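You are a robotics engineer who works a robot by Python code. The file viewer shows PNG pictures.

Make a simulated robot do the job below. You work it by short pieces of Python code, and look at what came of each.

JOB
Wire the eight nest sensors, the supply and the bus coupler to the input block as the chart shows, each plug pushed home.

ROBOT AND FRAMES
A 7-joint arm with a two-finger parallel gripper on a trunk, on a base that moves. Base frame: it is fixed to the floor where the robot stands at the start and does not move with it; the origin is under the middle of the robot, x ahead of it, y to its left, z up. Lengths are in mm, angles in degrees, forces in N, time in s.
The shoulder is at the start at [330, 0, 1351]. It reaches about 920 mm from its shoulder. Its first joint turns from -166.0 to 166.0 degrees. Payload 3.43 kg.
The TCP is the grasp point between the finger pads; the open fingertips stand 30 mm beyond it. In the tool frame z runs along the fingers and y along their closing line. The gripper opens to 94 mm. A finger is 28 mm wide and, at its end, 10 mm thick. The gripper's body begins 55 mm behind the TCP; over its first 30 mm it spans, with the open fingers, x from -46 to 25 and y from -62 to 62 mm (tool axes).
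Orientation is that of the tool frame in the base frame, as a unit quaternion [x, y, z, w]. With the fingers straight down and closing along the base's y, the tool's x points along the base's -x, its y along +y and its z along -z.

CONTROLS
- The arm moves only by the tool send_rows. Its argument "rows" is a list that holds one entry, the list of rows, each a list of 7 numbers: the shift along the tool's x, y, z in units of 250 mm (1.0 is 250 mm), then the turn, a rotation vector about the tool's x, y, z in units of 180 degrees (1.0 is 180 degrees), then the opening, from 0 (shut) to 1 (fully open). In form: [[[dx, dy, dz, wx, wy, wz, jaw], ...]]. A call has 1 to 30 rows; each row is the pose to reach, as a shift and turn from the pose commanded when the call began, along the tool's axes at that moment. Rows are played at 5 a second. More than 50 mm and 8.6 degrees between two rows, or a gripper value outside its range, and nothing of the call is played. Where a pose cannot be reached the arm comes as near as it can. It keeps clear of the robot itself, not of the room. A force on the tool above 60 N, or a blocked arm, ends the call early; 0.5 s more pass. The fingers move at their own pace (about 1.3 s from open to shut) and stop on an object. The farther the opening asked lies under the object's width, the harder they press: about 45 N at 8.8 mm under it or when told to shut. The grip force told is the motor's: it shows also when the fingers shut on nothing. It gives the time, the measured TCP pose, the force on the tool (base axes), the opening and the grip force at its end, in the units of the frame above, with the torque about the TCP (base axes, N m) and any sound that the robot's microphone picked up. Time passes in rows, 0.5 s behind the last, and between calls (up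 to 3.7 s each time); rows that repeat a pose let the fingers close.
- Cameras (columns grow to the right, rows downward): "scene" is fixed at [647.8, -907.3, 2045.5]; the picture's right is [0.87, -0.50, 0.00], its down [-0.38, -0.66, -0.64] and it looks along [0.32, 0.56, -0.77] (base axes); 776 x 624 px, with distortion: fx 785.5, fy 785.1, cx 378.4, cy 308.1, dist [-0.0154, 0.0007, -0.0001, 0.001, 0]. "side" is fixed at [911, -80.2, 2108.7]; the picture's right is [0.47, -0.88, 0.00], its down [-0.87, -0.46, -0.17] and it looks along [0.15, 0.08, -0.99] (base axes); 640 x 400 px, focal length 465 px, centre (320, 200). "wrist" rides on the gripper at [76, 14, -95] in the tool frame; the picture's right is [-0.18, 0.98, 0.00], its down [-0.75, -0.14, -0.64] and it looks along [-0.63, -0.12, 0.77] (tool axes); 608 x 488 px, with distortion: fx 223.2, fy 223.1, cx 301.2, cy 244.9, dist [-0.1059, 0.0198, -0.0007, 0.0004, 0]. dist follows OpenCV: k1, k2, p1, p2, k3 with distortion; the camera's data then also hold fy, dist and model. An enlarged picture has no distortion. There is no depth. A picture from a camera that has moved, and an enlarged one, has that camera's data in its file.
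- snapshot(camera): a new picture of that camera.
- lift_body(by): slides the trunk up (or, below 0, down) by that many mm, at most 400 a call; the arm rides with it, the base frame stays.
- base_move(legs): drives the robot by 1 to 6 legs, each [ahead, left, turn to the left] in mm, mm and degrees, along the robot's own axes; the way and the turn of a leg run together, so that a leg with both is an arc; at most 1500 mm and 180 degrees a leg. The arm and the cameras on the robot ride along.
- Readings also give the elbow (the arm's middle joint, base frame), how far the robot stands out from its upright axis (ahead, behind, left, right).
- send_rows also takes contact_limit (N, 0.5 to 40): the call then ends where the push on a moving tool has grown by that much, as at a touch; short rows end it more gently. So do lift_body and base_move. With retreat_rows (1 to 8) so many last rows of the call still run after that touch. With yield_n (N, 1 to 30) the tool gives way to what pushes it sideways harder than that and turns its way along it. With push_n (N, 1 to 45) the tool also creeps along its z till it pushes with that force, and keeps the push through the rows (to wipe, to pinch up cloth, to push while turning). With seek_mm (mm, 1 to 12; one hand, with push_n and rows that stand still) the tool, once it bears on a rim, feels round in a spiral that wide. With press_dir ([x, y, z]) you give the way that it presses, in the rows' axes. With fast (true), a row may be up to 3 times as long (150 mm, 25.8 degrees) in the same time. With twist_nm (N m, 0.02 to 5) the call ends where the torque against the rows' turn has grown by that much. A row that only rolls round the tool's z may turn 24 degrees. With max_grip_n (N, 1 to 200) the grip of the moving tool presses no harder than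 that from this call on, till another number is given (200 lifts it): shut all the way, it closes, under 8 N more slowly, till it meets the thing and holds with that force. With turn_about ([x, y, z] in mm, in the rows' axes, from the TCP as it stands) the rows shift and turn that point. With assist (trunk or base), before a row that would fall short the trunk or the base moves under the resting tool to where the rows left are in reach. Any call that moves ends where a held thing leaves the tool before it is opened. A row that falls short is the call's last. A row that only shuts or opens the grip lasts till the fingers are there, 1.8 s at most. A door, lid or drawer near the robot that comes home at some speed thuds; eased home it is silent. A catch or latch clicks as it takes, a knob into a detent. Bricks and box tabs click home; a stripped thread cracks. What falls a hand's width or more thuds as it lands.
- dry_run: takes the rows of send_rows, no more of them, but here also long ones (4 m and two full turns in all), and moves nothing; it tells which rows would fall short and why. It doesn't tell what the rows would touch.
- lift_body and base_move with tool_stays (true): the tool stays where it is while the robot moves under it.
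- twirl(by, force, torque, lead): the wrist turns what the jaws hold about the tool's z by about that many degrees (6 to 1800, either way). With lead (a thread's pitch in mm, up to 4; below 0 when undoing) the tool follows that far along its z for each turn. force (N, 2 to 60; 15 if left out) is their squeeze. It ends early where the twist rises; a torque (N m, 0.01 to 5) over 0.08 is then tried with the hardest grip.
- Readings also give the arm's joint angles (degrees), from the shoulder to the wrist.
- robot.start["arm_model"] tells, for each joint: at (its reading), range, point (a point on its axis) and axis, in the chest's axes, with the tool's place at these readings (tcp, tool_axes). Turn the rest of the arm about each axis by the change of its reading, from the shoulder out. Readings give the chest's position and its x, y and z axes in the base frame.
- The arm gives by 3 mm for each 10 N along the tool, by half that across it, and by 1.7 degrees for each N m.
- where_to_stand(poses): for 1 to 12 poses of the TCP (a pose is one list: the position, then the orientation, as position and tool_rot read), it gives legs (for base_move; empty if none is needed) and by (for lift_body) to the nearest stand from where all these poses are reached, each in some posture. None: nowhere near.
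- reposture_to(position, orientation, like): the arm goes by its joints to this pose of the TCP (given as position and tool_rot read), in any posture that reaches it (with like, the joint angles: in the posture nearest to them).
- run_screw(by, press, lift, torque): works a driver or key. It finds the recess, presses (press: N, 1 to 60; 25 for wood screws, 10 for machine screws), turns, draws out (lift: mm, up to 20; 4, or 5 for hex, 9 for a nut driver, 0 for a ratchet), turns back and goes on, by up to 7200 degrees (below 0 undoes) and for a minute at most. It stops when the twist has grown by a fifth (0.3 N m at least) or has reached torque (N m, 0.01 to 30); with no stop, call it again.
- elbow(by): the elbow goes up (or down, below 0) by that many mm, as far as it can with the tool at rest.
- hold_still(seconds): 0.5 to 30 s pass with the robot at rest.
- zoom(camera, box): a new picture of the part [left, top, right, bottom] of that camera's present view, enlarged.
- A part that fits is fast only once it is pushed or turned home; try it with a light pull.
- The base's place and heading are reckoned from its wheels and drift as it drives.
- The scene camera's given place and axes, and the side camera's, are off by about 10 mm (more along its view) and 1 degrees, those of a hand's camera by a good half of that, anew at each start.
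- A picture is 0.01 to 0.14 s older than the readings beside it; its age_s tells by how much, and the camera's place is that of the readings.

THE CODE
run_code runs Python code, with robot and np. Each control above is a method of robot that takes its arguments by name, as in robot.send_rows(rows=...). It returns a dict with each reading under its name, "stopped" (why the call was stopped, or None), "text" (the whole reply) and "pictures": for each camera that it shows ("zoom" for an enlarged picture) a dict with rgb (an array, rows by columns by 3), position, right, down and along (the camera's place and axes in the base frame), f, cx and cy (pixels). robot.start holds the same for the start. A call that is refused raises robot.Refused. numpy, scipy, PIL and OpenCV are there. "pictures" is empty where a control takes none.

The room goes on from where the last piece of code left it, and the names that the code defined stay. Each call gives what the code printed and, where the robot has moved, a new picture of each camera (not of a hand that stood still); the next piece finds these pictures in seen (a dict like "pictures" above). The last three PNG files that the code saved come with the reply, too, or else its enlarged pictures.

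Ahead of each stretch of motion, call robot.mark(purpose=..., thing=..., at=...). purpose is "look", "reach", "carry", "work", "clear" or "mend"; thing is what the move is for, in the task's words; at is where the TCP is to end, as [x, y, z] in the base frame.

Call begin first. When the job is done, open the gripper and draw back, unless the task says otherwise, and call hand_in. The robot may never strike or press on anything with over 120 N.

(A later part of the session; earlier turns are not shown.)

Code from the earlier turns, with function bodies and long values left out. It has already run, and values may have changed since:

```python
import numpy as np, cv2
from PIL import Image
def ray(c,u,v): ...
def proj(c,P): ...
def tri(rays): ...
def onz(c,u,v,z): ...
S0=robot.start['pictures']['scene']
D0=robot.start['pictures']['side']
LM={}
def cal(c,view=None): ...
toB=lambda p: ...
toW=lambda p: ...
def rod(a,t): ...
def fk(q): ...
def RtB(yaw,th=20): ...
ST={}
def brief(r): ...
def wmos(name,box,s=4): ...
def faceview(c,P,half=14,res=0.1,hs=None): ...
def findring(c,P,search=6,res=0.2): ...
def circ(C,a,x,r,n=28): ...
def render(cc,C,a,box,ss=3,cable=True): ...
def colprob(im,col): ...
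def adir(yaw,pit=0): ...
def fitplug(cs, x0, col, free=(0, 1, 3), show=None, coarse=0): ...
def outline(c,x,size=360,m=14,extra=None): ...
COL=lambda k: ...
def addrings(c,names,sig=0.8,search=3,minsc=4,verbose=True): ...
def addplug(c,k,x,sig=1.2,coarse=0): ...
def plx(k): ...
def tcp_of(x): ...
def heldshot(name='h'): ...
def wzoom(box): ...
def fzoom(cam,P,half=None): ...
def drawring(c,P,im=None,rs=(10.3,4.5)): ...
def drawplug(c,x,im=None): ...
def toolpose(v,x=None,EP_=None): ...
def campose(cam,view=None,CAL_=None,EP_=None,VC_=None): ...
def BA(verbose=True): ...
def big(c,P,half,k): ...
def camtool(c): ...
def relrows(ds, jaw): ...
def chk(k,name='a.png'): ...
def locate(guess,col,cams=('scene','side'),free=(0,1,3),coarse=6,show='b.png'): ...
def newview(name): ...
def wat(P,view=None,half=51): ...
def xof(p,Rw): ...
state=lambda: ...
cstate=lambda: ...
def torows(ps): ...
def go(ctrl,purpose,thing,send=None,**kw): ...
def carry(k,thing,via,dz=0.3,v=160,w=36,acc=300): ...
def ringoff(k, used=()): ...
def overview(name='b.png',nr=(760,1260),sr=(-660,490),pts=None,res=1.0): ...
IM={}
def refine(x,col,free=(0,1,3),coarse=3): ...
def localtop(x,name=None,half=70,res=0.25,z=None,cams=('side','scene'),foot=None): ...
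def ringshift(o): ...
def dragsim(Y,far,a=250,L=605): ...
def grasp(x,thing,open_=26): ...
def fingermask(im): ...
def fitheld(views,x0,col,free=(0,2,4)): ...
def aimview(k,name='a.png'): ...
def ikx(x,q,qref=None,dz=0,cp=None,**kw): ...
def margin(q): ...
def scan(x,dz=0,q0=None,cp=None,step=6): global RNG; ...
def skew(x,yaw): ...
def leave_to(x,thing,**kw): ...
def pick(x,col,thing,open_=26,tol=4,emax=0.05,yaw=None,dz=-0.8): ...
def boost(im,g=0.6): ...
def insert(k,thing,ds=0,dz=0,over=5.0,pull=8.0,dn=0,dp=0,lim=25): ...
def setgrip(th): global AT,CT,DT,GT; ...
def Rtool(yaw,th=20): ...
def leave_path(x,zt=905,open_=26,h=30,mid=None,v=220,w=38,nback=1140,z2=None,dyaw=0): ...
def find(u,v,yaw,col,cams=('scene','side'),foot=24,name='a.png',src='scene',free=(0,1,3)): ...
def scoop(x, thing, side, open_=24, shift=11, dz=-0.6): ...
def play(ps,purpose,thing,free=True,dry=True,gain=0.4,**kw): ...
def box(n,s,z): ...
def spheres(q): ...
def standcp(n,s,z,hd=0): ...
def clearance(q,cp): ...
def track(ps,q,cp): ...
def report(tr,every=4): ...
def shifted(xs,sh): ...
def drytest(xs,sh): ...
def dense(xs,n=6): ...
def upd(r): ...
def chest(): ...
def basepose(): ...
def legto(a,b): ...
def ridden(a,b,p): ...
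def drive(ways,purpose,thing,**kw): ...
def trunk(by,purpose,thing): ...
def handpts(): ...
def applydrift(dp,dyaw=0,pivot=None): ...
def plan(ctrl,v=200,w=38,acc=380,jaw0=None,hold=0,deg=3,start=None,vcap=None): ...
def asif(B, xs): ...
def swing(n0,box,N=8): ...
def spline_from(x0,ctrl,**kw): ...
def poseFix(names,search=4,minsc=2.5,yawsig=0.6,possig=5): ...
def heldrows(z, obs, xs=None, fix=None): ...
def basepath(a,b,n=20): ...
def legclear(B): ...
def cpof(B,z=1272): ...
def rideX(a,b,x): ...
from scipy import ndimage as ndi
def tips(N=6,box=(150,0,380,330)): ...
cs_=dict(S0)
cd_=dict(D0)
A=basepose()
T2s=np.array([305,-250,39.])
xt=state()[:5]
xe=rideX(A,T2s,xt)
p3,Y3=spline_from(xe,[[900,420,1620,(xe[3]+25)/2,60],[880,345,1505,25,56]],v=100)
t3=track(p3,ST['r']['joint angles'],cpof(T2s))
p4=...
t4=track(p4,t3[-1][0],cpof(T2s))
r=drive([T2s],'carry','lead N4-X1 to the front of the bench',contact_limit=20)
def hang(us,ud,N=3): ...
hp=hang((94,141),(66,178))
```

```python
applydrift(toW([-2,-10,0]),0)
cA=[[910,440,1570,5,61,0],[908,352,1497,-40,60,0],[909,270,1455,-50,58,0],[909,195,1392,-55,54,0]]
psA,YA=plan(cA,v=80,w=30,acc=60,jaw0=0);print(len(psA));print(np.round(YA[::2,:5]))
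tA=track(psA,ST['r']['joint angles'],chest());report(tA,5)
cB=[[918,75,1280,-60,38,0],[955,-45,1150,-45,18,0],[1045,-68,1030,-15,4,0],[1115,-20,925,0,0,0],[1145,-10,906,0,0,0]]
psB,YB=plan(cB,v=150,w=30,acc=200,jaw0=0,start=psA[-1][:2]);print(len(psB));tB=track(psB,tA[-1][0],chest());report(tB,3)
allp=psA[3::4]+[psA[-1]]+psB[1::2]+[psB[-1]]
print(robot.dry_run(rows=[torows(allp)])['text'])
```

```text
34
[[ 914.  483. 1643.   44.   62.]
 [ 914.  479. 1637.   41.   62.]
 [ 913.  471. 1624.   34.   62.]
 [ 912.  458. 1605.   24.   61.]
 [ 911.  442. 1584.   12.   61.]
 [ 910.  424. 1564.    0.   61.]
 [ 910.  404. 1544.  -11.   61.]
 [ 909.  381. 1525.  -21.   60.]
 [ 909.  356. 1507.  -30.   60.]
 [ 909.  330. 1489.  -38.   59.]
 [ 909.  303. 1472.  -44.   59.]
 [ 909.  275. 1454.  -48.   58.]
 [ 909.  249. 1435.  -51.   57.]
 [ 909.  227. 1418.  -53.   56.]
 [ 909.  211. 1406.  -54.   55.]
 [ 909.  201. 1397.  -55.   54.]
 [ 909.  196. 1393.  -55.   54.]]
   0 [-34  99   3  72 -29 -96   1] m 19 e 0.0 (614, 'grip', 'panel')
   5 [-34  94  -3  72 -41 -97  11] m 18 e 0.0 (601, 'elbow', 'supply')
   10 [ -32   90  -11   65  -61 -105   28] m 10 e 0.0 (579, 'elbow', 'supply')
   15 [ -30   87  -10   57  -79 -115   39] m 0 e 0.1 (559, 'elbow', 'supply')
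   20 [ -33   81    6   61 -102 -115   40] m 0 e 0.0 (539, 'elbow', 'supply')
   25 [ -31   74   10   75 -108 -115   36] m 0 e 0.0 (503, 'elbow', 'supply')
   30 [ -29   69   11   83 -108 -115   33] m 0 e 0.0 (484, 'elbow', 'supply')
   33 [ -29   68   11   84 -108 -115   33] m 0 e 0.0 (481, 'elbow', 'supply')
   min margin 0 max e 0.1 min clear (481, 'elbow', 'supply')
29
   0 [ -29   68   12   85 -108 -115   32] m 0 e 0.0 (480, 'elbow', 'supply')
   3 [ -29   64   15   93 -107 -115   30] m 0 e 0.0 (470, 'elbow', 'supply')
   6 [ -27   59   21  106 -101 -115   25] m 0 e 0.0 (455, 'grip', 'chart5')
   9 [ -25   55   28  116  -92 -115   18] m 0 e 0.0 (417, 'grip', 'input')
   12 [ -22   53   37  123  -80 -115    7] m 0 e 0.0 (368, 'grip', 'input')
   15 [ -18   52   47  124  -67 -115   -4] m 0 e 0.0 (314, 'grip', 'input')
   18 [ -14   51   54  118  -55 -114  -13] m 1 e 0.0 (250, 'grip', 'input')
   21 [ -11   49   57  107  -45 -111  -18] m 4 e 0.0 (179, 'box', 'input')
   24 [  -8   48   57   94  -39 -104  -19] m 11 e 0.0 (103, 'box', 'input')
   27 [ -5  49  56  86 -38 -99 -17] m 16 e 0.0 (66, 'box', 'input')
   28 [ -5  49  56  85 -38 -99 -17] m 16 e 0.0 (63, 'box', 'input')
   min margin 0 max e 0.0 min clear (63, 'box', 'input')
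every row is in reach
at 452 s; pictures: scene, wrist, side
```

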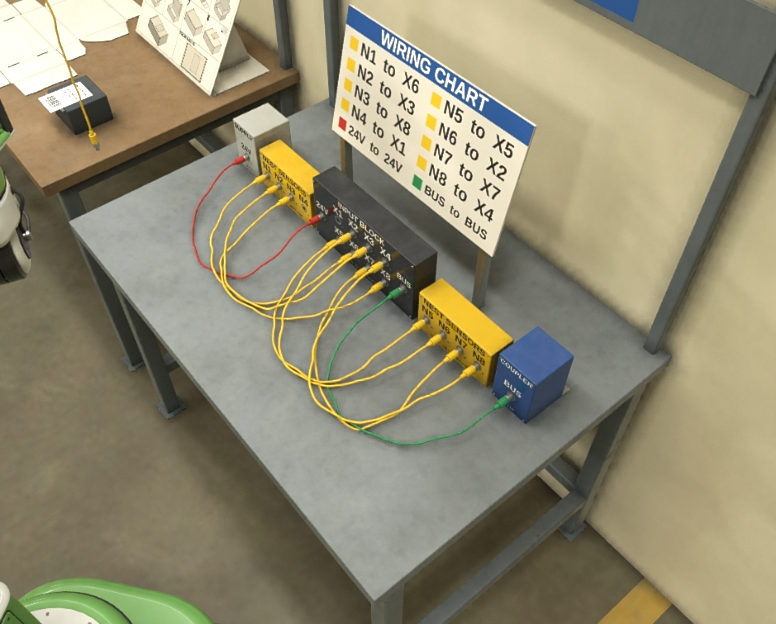

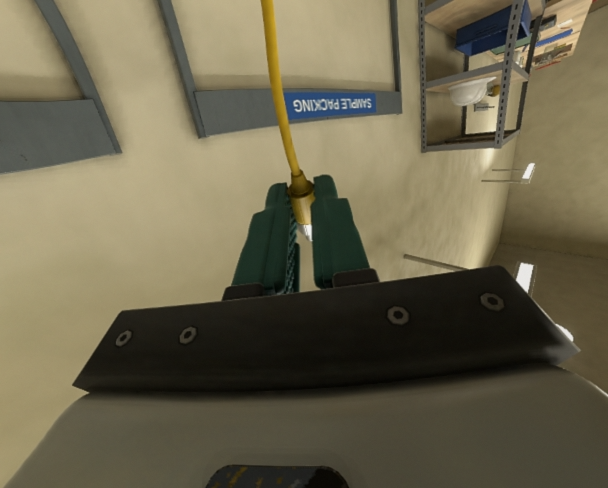

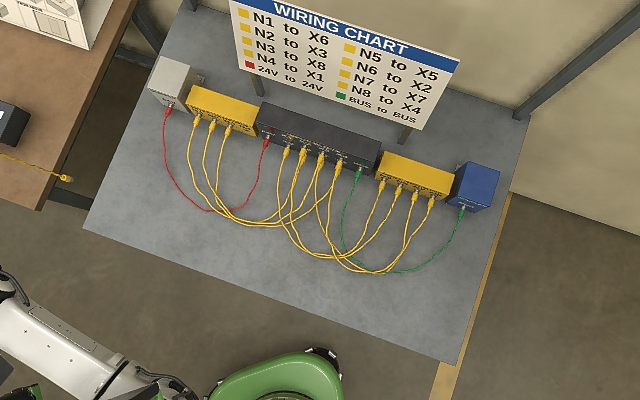

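```python
def mkpath(yw,pt):
    cA=[[908,440,1570,(45+yw[0])/2,pt[0]-2,0],[903,356,1500,yw[0],pt[0],0],[904,272,1458,yw[1],pt[1]+1,0],[905,200,1396,yw[1],pt[1],0]]
    psA,YA=plan(cA,v=92,w=32,acc=70,jaw0=0)
    cB=[[920,80,1285,yw[2],pt[2],0],[960,-35,1155,yw[3],pt[3],0],[1045,-62,1035,-12,pt[4],0],[1115,-20,925,0,0,0],[1145,-10,906,0,0,0]]
    psB,YB=plan(cB,v=150,w=30,acc=200,jaw0=0,start=psA[-1][:2]);return psA,psB
for yw,pt in(((-10,-25,-35,-35),(70,68,56,36,12)),((-25,-40,-45,-40),(72,70,58,38,14)),((5,-10,-25,-30),(70,68,58,38,14))):
    psA,psB=mkpath(yw,pt);t=track(psA+psB,ST['r']['joint angles'],chest());print(yw,pt,len(psA),len(psB));report(t,6)
```

```text
(-10, -25, -35, -35) (70, 68, 56, 36, 12) 30 28
   0 [-34  99   3  72 -29 -96   1] m 19 e 0.0 (614, 'grip', 'panel')
   6 [-34  89  -3  80 -44 -96  10] m 19 e 0.0 (577, 'elbow', 'supply')
   12 [ -30   77  -11   85  -66 -102   21] m 13 e 0.0 (522, 'elbow', 'supply')
   18 [ -24   68  -14   93  -81 -109   21] m 6 e 0.0 (472, 'elbow', 'supply')
   24 [ -19   59  -14  106  -85 -110   16] m 5 e 0.0 (440, 'elbow', 'supply')
   30 [ -18   56  -13  111  -85 -110   15] m 5 e 0.0 (434, 'elbow', 'input')
   36 [ -13   45   -6  124  -83 -115   12] m 0 e 0.0 (405, 'elbow', 'input')
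   42 [ -14   36   20  134  -65 -115    7] m 0 e 0.0 (364, 'grip', 'input')
   48 [ -11   39   45  122  -40 -115   -9] m 0 e 0.0 (236, 'grip', 'input')
   54 [  -2   42   46   92  -30 -106  -12] m 9 e 0.0 (87, 'box', 'input')
   57 [   0   43   45   86  -30 -103  -11] m 12 e 0.0 (63, 'box', 'input')
   min margin 0 max e 0.1 min clear (63, 'box', 'input')
(-25, -40, -45, -40) (72, 70, 58, 38, 14) 31 28
   0 [-34  99   3  72 -29 -96   1] m 19 e 0.0 (614, 'grip', 'panel')
   6 [-33  89  -5  78 -46 -95  13] m 20 e 0.0 (578, 'elbow', 'supply')
   12 [ -29   79  -14   75  -71 -103   29] m 12 e 0.0 (528, 'elbow', 'supply')
   18 [ -22   72  -17   78  -87 -113   30] m 2 e 0.0 (475, 'elbow', 'supply')
   24 [ -16   62  -17   93  -92 -115   25] m 0 e 0.0 (431, 'elbow', 'supply')
   30 [ -14   58  -17   99  -93 -114   23] m 1 e 0.0 (416, 'elbow', 'input')
   36 [ -12   47   -9  114  -91 -115   20] m 0 e 0.0 (399, 'elbow', 'input')
   42 [ -11   34   12  130  -72 -115   16] m 0 e 0.0 (373, 'grip', 'input')
   48 [ -11   35   40  127  -42 -115   -2] m 0 e 0.2 (260, 'grip', 'input')
   54 [  -2   39   43   97  -28 -109  -10] m 6 e 0.0 (107, 'box', 'input')
   58 [   1   42   42   87  -27 -104   -9] m 11 e 0.0 (63, 'box', 'input')
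   min margin 0 max e 0.2 min clear (63, 'box', 'input')
(5, -10, -25, -30) (70, 68, 58, 38, 14) 29 28
   0 [-34  99   3  72 -29 -96   1] m 19 e 0.0 (614, 'grip', 'panel')
   6 [-34  88  -2  84 -41 -96   7] m 19 e 0.0 (572, 'elbow', 'supply')
   12 [ -31   74   -8   96  -60 -100   13] m 15 e 0.0 (517, 'elbow', 'supply')
   18 [ -26   64  -10  107  -73 -104   12] m 11 e 0.0 (474, 'elbow', 'supply')
   24 [ -23   56  -10  119  -76 -105    7] m 10 e 0.0 (452, 'elbow', 'supply')
   30 [ -22   53   -9  123  -77 -106    6] m 9 e 0.0 (448, 'elbow', 'supply')
   36 [ -16   41    0  134  -77 -111    6] m 4 e 0.0 (419, 'elbow', 'input')
   42 [ -13   33   24  138  -56 -115    3] m 0 e 0.2 (349, 'grip', 'input')
   48 [  -8   37   44  119  -35 -115   -9] m 0 e 0.0 (211, 'grip', 'input')
   54 [   0   42   43   89  -28 -105  -10] m 10 e 0.0 (74, 'box', 'input')
   56 [   1   42   43   87  -28 -104  -10] m 11 e 0.0 (63, 'box', 'input')
   min margin 0 max e 0.2 min clear (63, 'box', 'input')
at 452 s; pictures: none, as the robot has not moved
```

```python
psA,psB=mkpath((-10,-25,-35,-35),(70,68,56,36,12))
r=play(psA,'carry','free end of lead N4-X1 down onto the bench')
overview('b.png',nr=(760,1260),sr=(-200,490))
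```

```text
carry 30 rows t 457.9 stop None F [-0.2  0.4 -0.5] q [-31  55   2 110 -92 -98  15] elb [ 661  258 1089]  
   at [ 904.   201.4 1396.3  -25.1   68.2   13.5] err [-1.   1.4  0.3 -0.1  0.2]
at 458 s; pictures: scene, wrist, side, b.png
```

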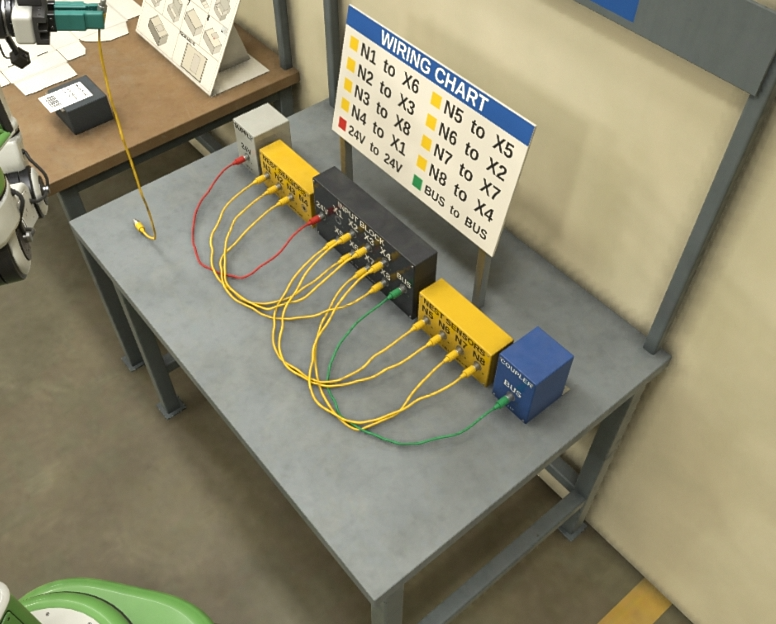

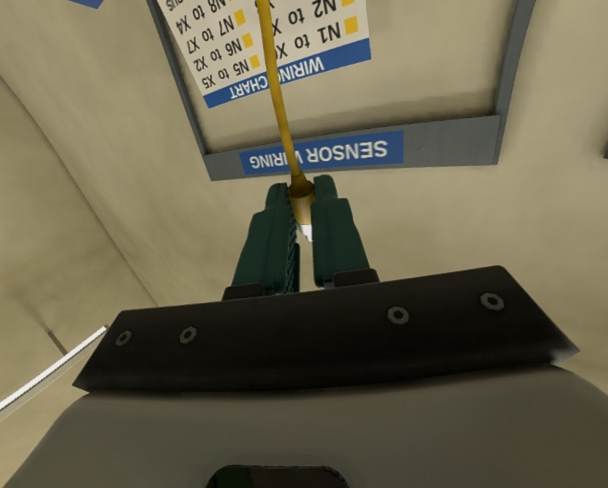

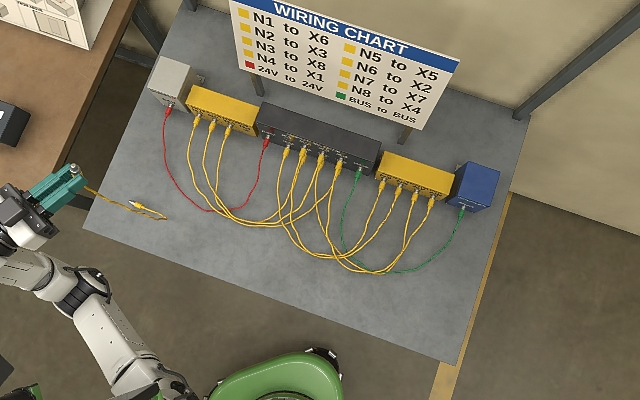

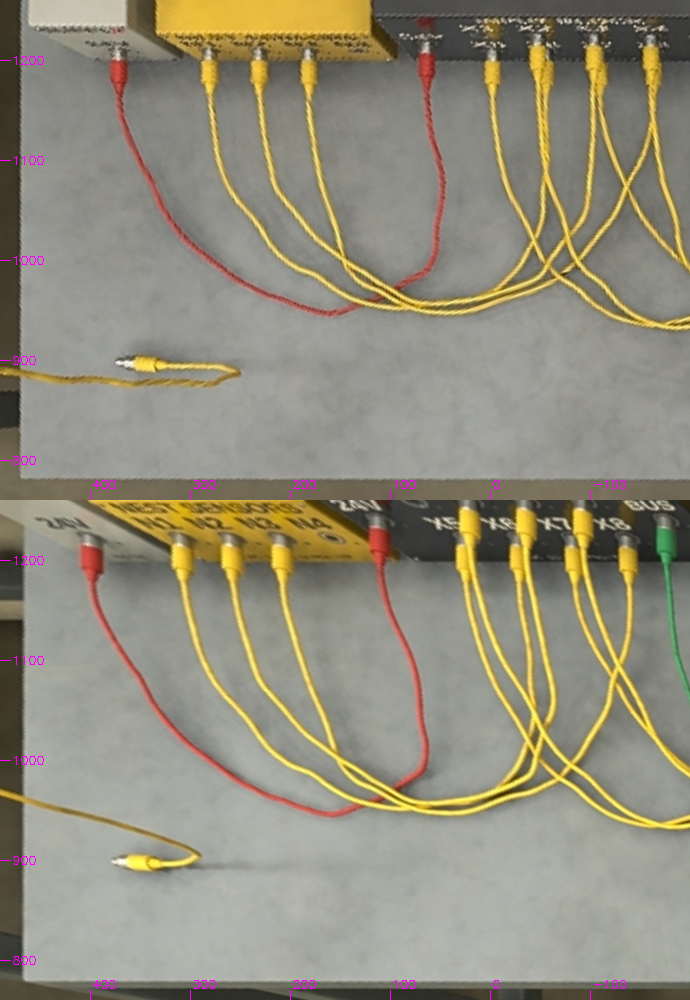

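```python
xs=state();ims=[]
for cam in('scene','side'):
    c=fzoom(cam,toW(xs[:3]));cb=big(c,toW(xs[:3])-15*adir(xs[3],xs[4]),110 if cam=='scene' else 90,2);im=drawplug(cb,xs)
    for p in proj(cal(cb),handpts()): cv2.circle(im,tuple(np.round(p).astype(int)),3,(255,0,255),1)
    ims.append(im)
h=min(i.shape[0] for i in ims);Image.fromarray(np.hstack([i[:h] for i in ims])).save('a.png')
cB=[[918,80,1285,-35,56,0],[955,-40,1155,-35,36,0],[1040,-72,1035,-12,12,0],[1115,-20,928,0,0,0],[1145,-10,907,0,0,0]]
psB,YB=plan(cB,v=150,w=30,acc=200,jaw0=0,hold=1);tB=track(psB,ST['r']['joint angles'],chest());report(tB,4);print(len(psB))
cp=chest();print([toB(cp[0]+cp[1]@fk(t[0])[2][3]).astype(int).tolist() for t in tB[::4]])
print(robot.dry_run(rows=[torows(psB)])['text'])
```

```text
0 [-31  55   2 111 -92 -98  15] m 17 e 0.0 (479, 'elbow', 'supply')
   4 [ -29   49    7  119  -91 -102   13] m 13 e 0.0 (467, 'elbow', 'nestL')
   8 [ -25   42   15  129  -84 -106   10] m 9 e 0.0 (438, 'grip', 'input')
   12 [ -20   37   28  135  -67 -111    4] m 4 e 0.0 (367, 'grip', 'input')
   16 [ -14   38   42  130  -47 -115   -6] m 0 e 0.1 (286, 'grip', 'input')
   20 [  -8   40   48  113  -35 -114  -13] m 1 e 0.0 (189, 'box', 'input')
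   24 [  -3   43   47   92  -31 -106  -13] m 9 e 0.0 (88, 'box', 'input')
   28 [  -1   44   46   86  -31 -103  -12] m 12 e 0.0 (64, 'box', 'input')
   min margin 0 max e 0.1 min clear (64, 'box', 'input')
29
[[664, 248, 1088], [669, 223, 1055], [678, 186, 1018], [696, 150, 997], [723, 129, 997], [747, 114, 1004], [771, 103, 1016], [780, 100, 1021]]
every row is in reach
at 458 s; pictures: scene, wrist, side, a.png
```

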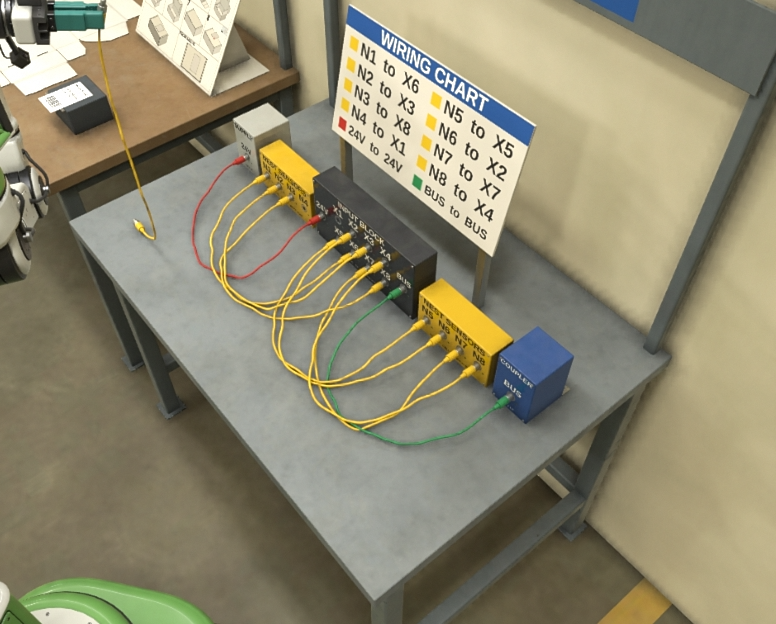

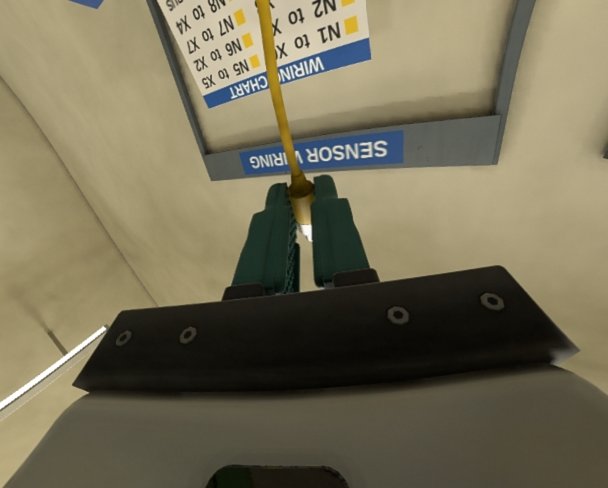

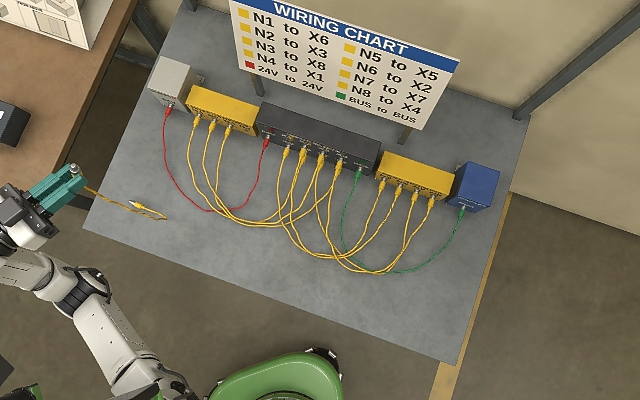

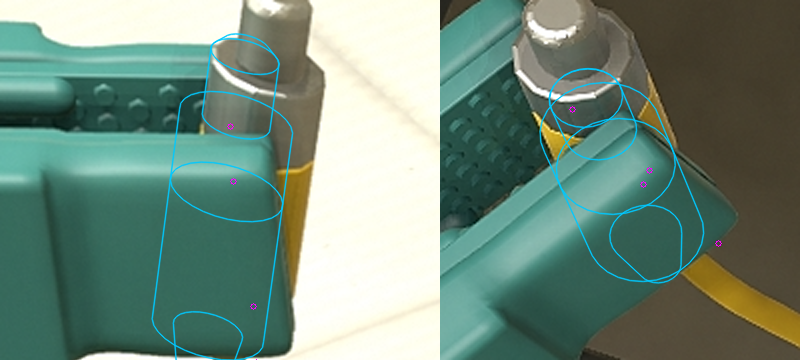

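```python
applydrift(toW([4,5,0]),0)
psB,YB=plan(cB,v=150,w=30,acc=200,jaw0=0,hold=1)
r=play(psB,'carry','plug of lead N4-X1 to socket X1')
fx=poseFix(['X1','N4','X2','X3','B24','X4','N3'],search=8)
overview('b.png',nr=(760,1260),sr=(-200,490))
z=wzoom([255,170,357,252]);Image.fromarray(np.hstack([z['rgb'][:486,170:430],drawplug(z,state(),drawring(z,LM['X1']))[:486,170:430]])).save('a.png')
```

```text
carry 29 rows t 464.2 stop None F [ 0.9  0.3 -0.7] q [ -8  56  67  85 -47 -94 -24] elb [ 785  162 1075]  
   at [1144.3   -9.2  907.5   -0.1   -0.1   13.5] err [-0.7  0.8  0.5 -0.1 -0.1]
X1 7.3 [-1.7 -2.8]; N4 10.4 [ 1.4 -4.3]; X2 0.7 [-3.8  1.9]; X3 6.9 [-2.9 -2.3]; B24 8.0 [-0.4 -3.2]; X4 7.6 [-3.7 -2.3]; N3 4.3 [ 2.5 -4.1]; 
hand is off by [2.88, 1.44, 0.73, -0.2] +- [0.16, 0.22, 0.14, 0.07] res [ 1.1  0.5  0.1  0.6 -0.5 -0.1  0.2 -0.3  0.   0.2 -0.4 -0.6]
at 464 s; pictures: scene, wrist, side, b.png, a.png
```

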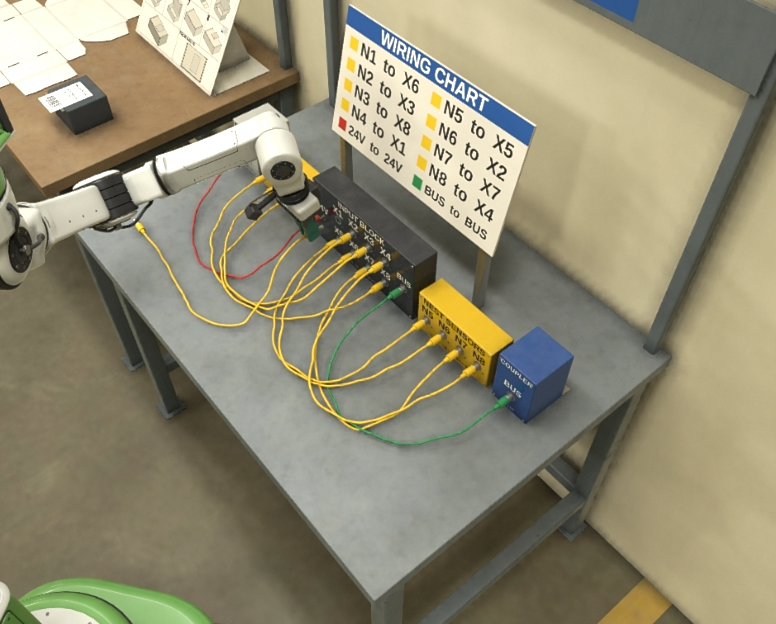

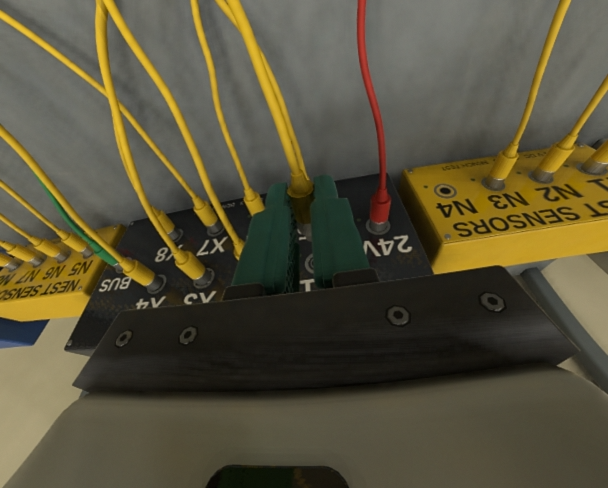

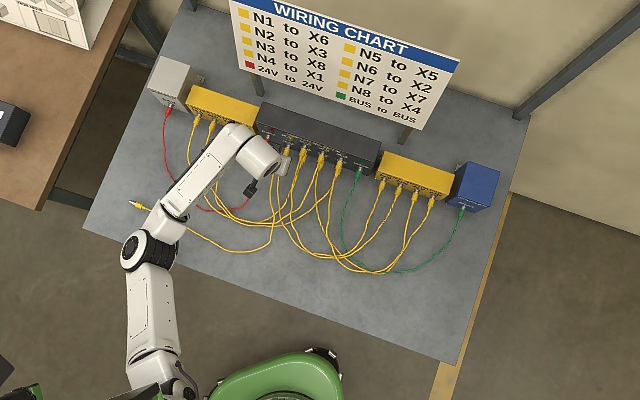

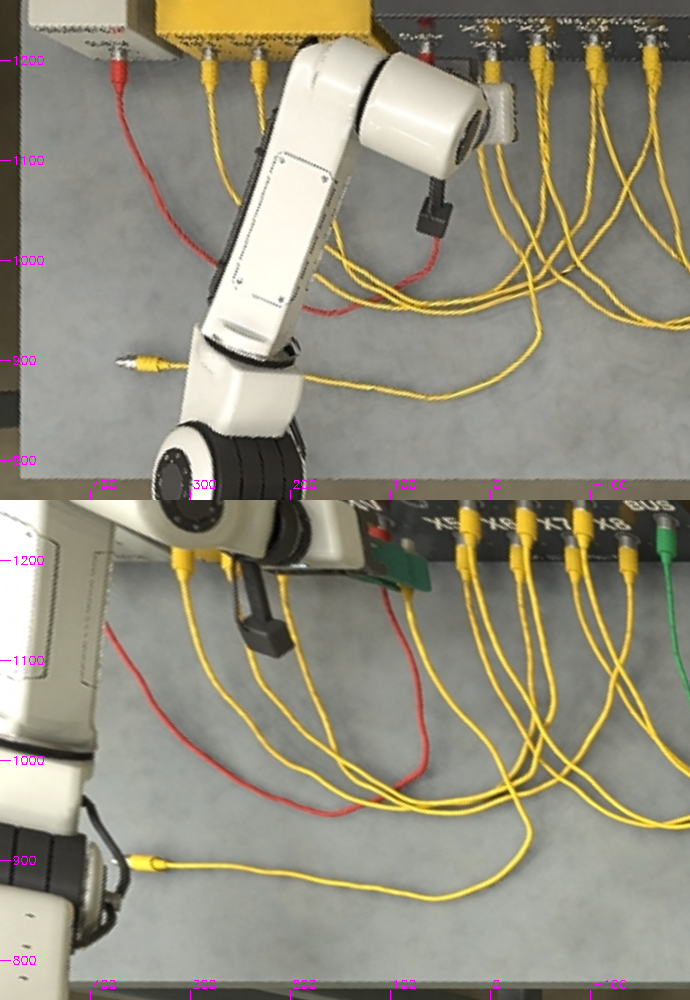

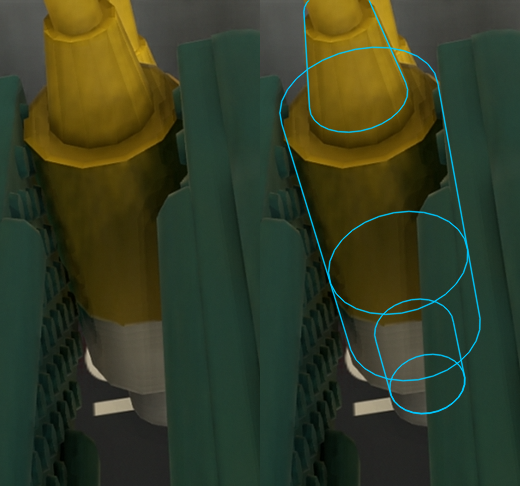

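```python
applydrift(toW([fx[0],fx[1],0]),fx[3])
obs={(-41.2,2.75):41,(-31.4,4.5):146,(-31.4,7.25):167.5,(-10.5,7.25):324.5,(0,7.25):393,(9.5,4.35):426}
xa,va=heldrows(z,obs)
b=toB(LM['X1']);print(b,state())
r=go([[b[0]-38,b[1],b[2]+0.5,0,-0.5,0],[b[0]-23,b[1],b[2]-0.3,0,-1,0]],'carry','plug of lead N4-X1 to socket X1',jaw0=0,v=100,w=30,acc=200,hold=1)
fx=poseFix(['X2','X3','B24','X4','N4','X6','N3'])
xs=state();z=wzoom([255,170,357,252]);cb=big(fzoom('scene',LM['X1']),LM['X1']-20*adir(0),122,2)
y=xs.copy();y[:3]+=fx[:3]+[3,0,-0.4];y[4]+=1
Image.fromarray(np.hstack([drawplug(cb,y,drawring(cb,LM['X1']))[:486],cb['rgb'][:486],drawplug(z,xs,drawring(z,LM['X1']))[:486,170:430]])).save('a.png');print(xs,y)
```

```text
axial, up, pitch [-0.5, 0.11, 0.97] +- [1.19, 0.92, 0.82] res [ 0.2 -0.1 -0.6  1.1 -0.4 -0.3  0.3  0. ]
[1199.2  -10.   904.1] [1147.6   -8.3  907.2   -0.3   -0.1   13.5]
carry 6 rows t 465.5 stop None F [0.4 0.7 0.3] q [ -3  58  65  77 -47 -92 -22] elb [ 807  146 1086]  
   at [1175.7  -11.2  904.1    0.1   -0.9   13.5] err [-0.5 -1.1  0.3  0.1  0.1]
X2 2.1 [-0.8 -1.6]; X3 7.2 [-0.7 -1.2]; B24 9.3 [ 0.5 -1.8]; X4 7.1 [-1.2 -1.2]; N4 11.5 [ 1.  -2.4]; X6 6.5 [-0.5 -1.8]; N3 4.3 [ 1.3 -2. ]; 
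hand is off by [0.94, 0.16, 0.69, -0.05] +- [0.13, 0.17, 0.14, 0.06] res [-0.6 -0.3 -0.8  0.4  0.5 -0.4  0.2  0.9 -0.1  0.1  0.4 -0.3]
[1176.   -10.5  903.9    0.    -0.9   13.5] [1179.9  -10.3  904.2    0.     0.1   13.5]
at 466 s; pictures: scene, wrist, side, a.png
```

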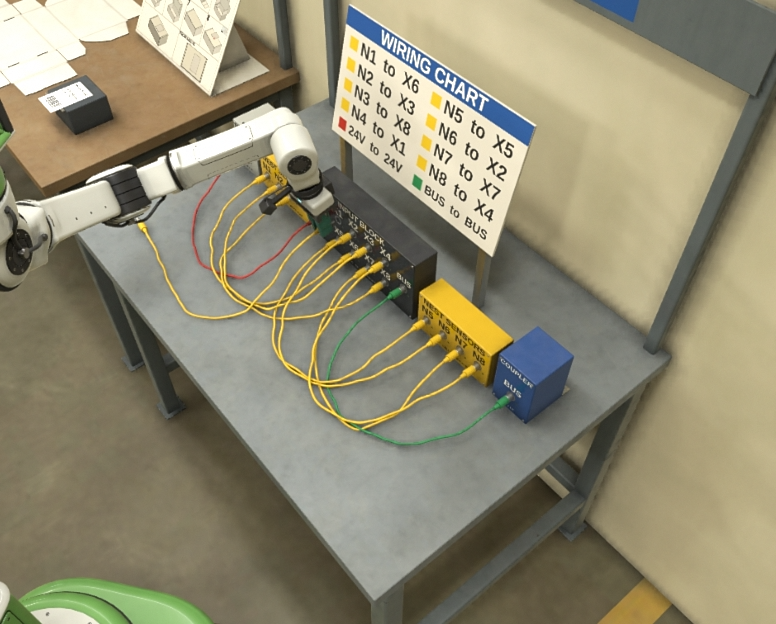

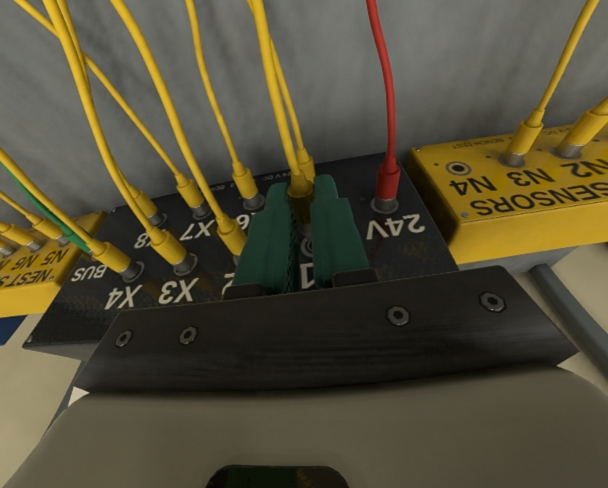

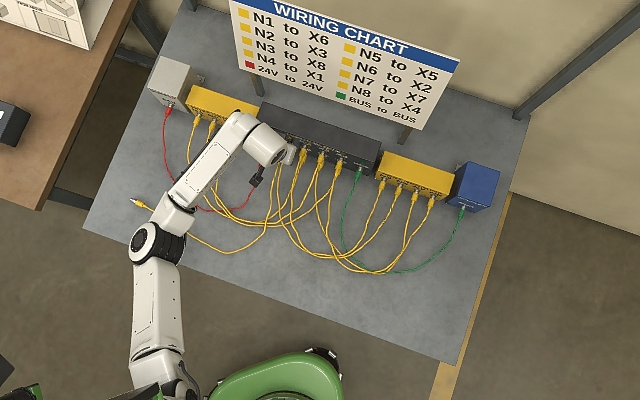

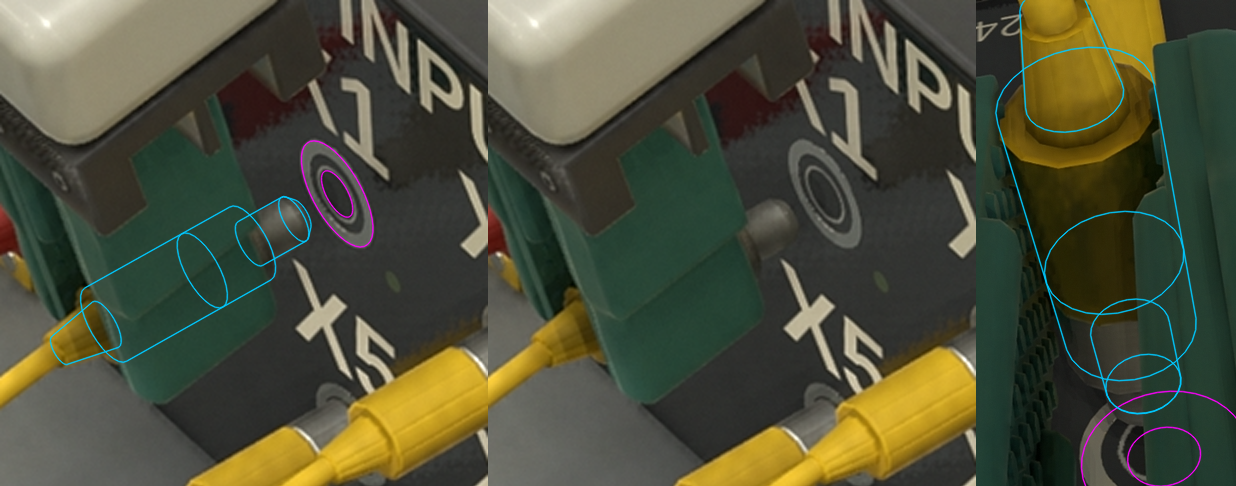

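```python
applydrift(toW([fx[0],fx[1],0]),fx[3])
ok=insert('X1','plug of lead N4-X1 into socket X1',dn=-2.5,dz=-0.3);print(ok)
a,b_=chk('X1','b.png')
xJ=find(138.5,205,85,'y',src='side',cams=('side',));print(xJ)
```

```text
work 11 rows t 468.1 stop None F [-14.7  -1.8   2.2] q [  0  60  63  70 -48 -90 -19] elb [ 825  137 1098] {'heard': 'snap'} 
   at [1197.5   -9.1  903.8   -0.1   -1.6   13.5] err [-4.2  0.9 -0.  -0.1 -0.7]
work 5 rows t 469.2 stop None F [ 8.5  0.7 -1.1] q [ -1  59  64  72 -47 -90 -20] elb [ 822  139 1093]  
   at [1197.6  -10.2  903.8    0.1   -0.2   13.5] err [ 3.9 -0.2  0.   0.1  0.8]
   gave -0.1 short of face -0.9
True
plug [904.5 359.5 806.2  78.5   0. ] 0.0099
[904.5 359.5 806.2  78.5   0. ]
at 469 s; pictures: scene, wrist, side, b.png, a.png
```

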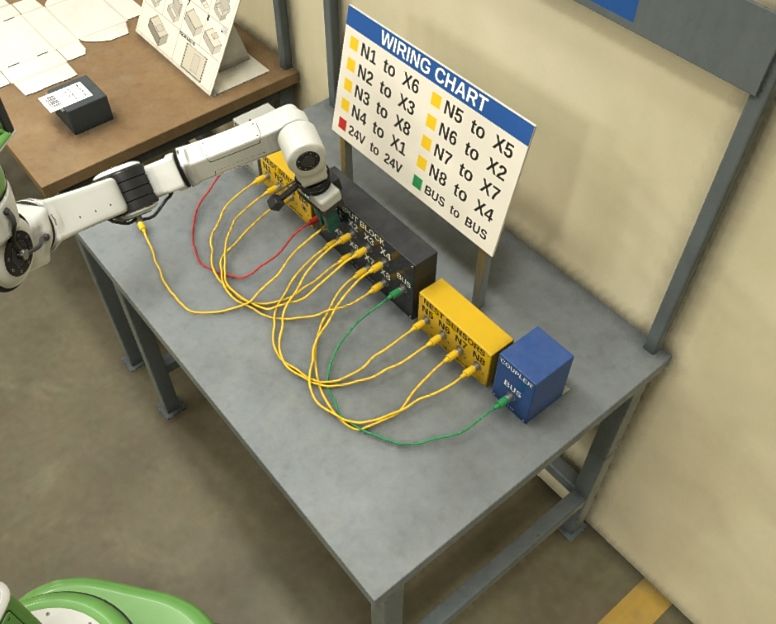

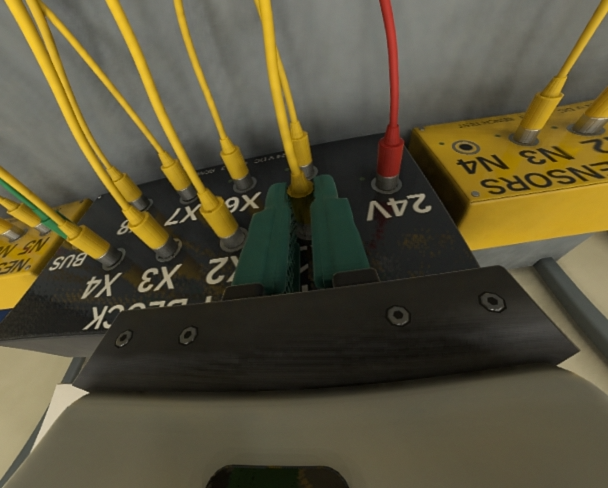

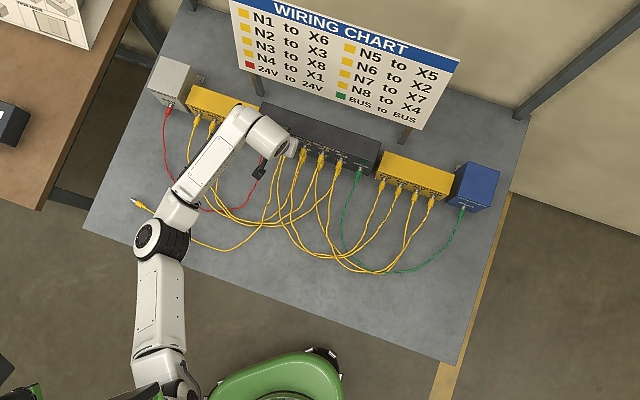

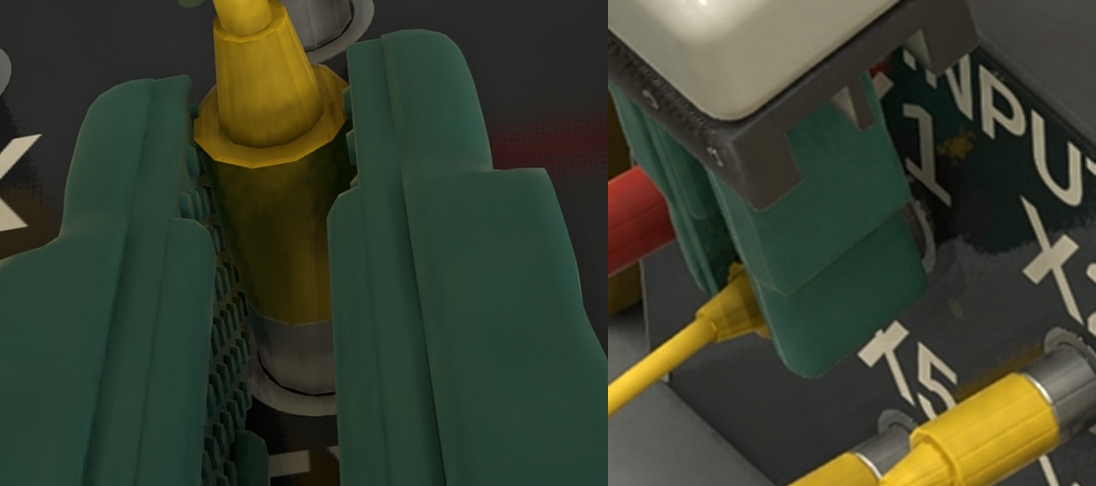

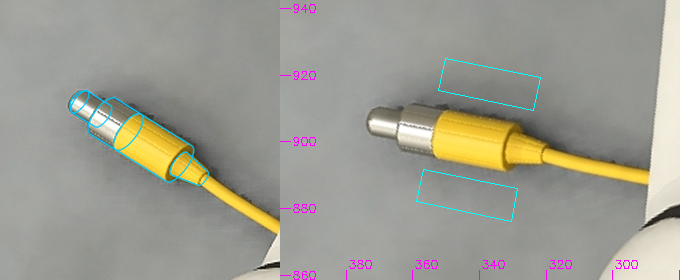

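```python
ps=leave_path(xJ,zt=935,open_=26,h=30,mid=[[1010,170,945,40,0,26]],nback=1135,z2=895)
tr=track(ps,ST['r']['joint angles'],chest());report(tr,4)
cp=chest();print([toB(cp[0]+cp[1]@fk(t[0])[2][3]).astype(int).tolist() for t in tr[::4]])
assert min(margin(t[0]).min() for t in tr)>3
r=play(ps,'reach','free plug of lead N4-X1')
x2=pick(xJ,'y','free plug of lead N4-X1',dz=-0.4,tol=6)
z=wzoom([255,170,357,252]);Image.fromarray(np.hstack([IM['pre'],z['rgb'][:486,170:430],drawplug(z,state())[:486,170:430]])).save('a.png');print(state())
```

```text
0 [ -1  59  64  72 -47 -90 -20] m 25 e 0.0 (30, 'grip', 'input')
   4 [ -13   56   65   93  -48 -102  -32] m 13 e 0.0 (108, 'box', 'input')
   8 [ -32   50   66  105  -43 -109  -45] m 6 e 0.0 (172, 'grip', 'input')
   12 [ -47   46   66  105  -36 -110  -52] m 5 e 0.0 (233, 'grip', 'nestL')
   16 [ -55   42   66   95  -29 -103  -55] m 12 e 0.0 (245, 'grip', 'supply')
   18 [ -56   41   66   94  -28 -101  -55] m 14 e 0.0 (245, 'grip', 'supply')
   min margin 5 max e 0.0 min clear (30, 'grip', 'input')
[[831, 137, 1091], [782, 183, 1077], [689, 221, 1044], [612, 228, 1024], [574, 215, 1005]]
reach 19 rows t 474.2 stop None F [-0.2  0.3  0.4] q [-58  50  78  91 -38 -95 -63] elb [ 549  244 1040]  
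   at [904.8 360.4 835.9  78.7   0.   26.6] err [ 0.3  0.9 -0.3  0.2  0. ]
refined [905.  359.4 806.2  78.1   0. ] moved [ 0.5 -0.   0.  -0.5] cost 0.0127
reach 7 rows t 476.2 stop None F [ 0.5 -0.4  0.7] q [-58  48  79  89 -36 -92 -62] elb [ 549  234 1028]  
   at [904.  359.2 806.6  78.2  -0.1  13.5] err [-0.8  0.6  0.8 -0.1 -0.1]
[904.7 358.8 806.   78.3  -0.   13.5]
at 476 s; pictures: scene, wrist, side, a.png
```

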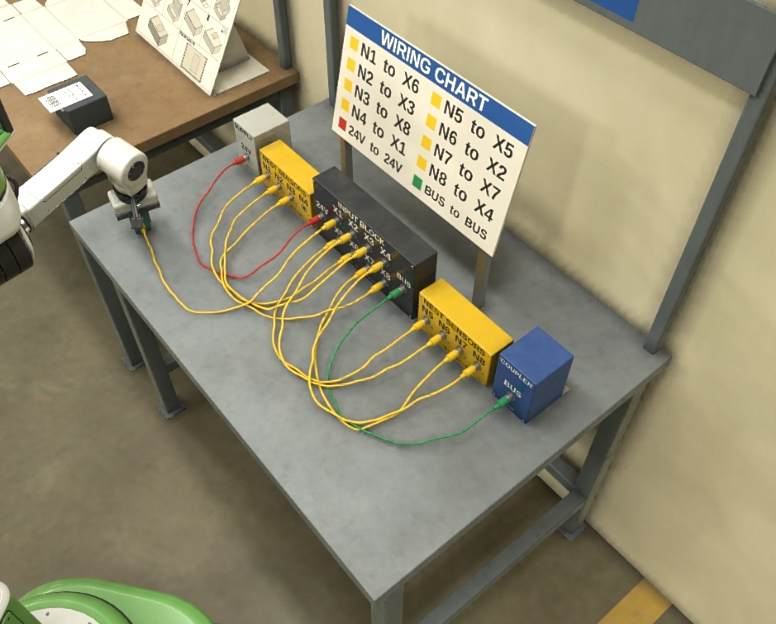

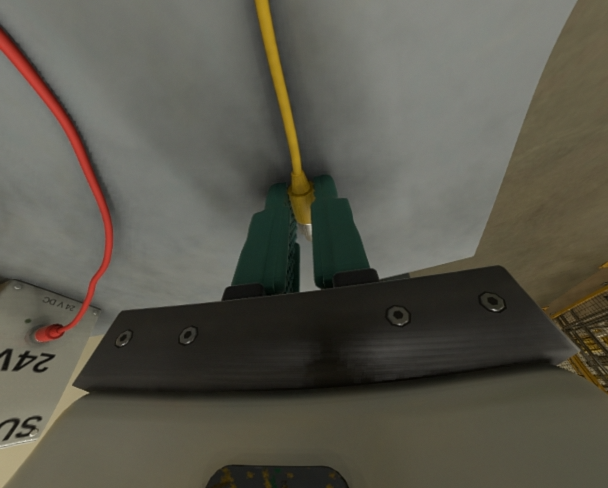

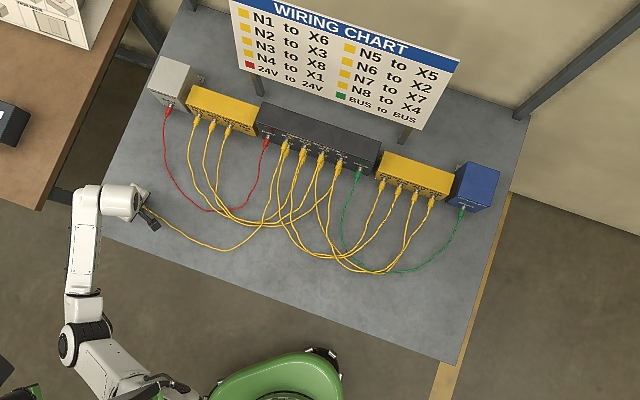

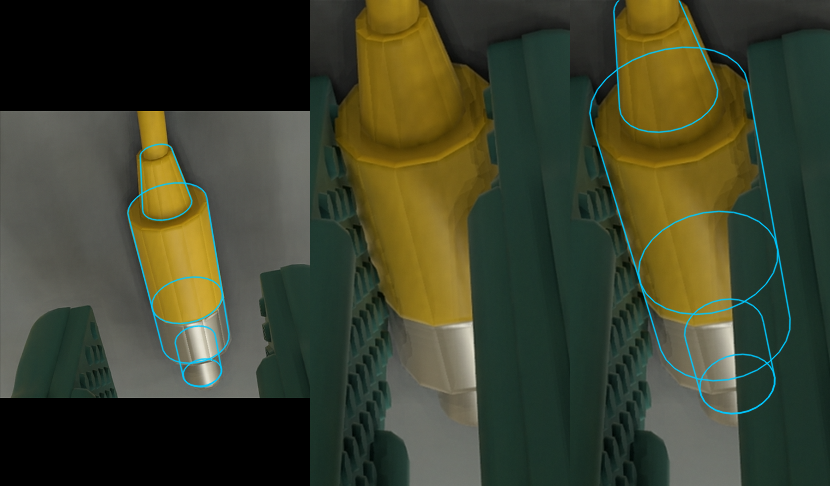

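```python
b=toB(LM['N4']);s=cstate();print(b)
ctrl=[[s[0],s[1]-2,858,76,0,0],[950,290,900,52,0,0],[1040,150,885,14,0,0],[1105,b[1],b[2]+5,0,0,0],[b[0]-48,b[1],b[2],0,-0.5,0],[b[0]-23,b[1],b[2]-0.2,0,-1,0]]
ps,Y=plan(ctrl,jaw0=0,v=160,w=34,acc=270,hold=1);tr=track(ps,ST['r']['joint angles'],chest());report(tr,4)
report(track([tcp_of(np.r_[b-[2.5,0,0],0,-1])],tr[-1][0],chest()))
r=play(ps,'carry','plug of lead N4-X1 to socket N4')
fx=poseFix(['N3','N2','B24','X5','X1','N1'])
xs=state();z=wzoom([255,170,357,252]);cb=big(fzoom('scene',LM['N4']),LM['N4']-20*adir(0),122,2)
y=xs.copy();y[:3]+=fx[:3]+[2.5,0,-0.3];y[4]+=1
Image.fromarray(np.hstack([drawplug(cb,y,drawring(cb,LM['N4']))[:486],drawplug(z,xs,drawring(z,LM['N4']))[:486,170:430]])).save('a.png');print(xs,y)
z1=robot.zoom(camera='scene',box=[240,120,370,225])['pictures']['zoom'];z2=robot.zoom(camera='side',box=[190,85,300,155])['pictures']['zoom']
Image.fromarray(z1['rgb']).save('b.png');Image.fromarray(z2['rgb']).save('c.png')
```

```text
[1199.4  120.   844. ]
   0 [-58  48  79  89 -36 -92 -62] m 23 e 0.0 (245, 'grip', 'supply')
   4 [-56  53  78  98 -43 -97 -55] m 18 e 0.0 (239, 'grip', 'supply')
   8 [-49  55  80 101 -48 -95 -42] m 20 e 0.0 (214, 'grip', 'nestL')
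   12 [-37  57  82  96 -51 -88 -27] m 27 e 0.0 (155, 'grip', 'input')
   16 [-20  59  78  73 -55 -79 -10] m 36 e 0.0 (55, 'box', 'input')
   20 [-14  61  75  64 -56 -77  -7] m 38 e 0.0 (32, 'grip', 'input')
   min margin 18 max e 0.0 min clear (32, 'grip', 'input')
   0 [-10  62  73  57 -57 -76  -5] m 39 e 0.0 (13, 'grip', 'input')
   min margin 39 max e 0.0 min clear (13, 'grip', 'input')
carry 21 rows t 480.6 stop None F [ 0.8 -0.1 -0.6] q [-14  61  75  64 -56 -77  -7] elb [ 771  197 1095]  
   at [1177.4  120.3  845.1    0.    -0.7   13.5] err [1.  0.3 1.2 0.  0.3]
N3 4.8 [ 0.2 -0.7]; N2 4.6 [ 0.2 -0.5]; B24 3.7 [ 0.  -1.4]; X5 8.2 [-0.4 -1.4]; X1 1.8 [-4.   1.3]; N1 5.2 [ 0.  -0.4]; 
hand is off by [0.19, -0.64, 0.77, 0.25] +- [0.16, 0.21, 0.15, 0.09] res [ 0.6 -0.3  0.3 -0.2 -0.   1.1 -0.2  0.1 -0.6 -0.2]
[1176.8  120.1  844.3    0.    -0.9   13.5] [1179.5  119.4  844.8    0.     0.1   13.5]
at 481 s; pictures: scene, wrist, side, a.png, b.png, c.png
```

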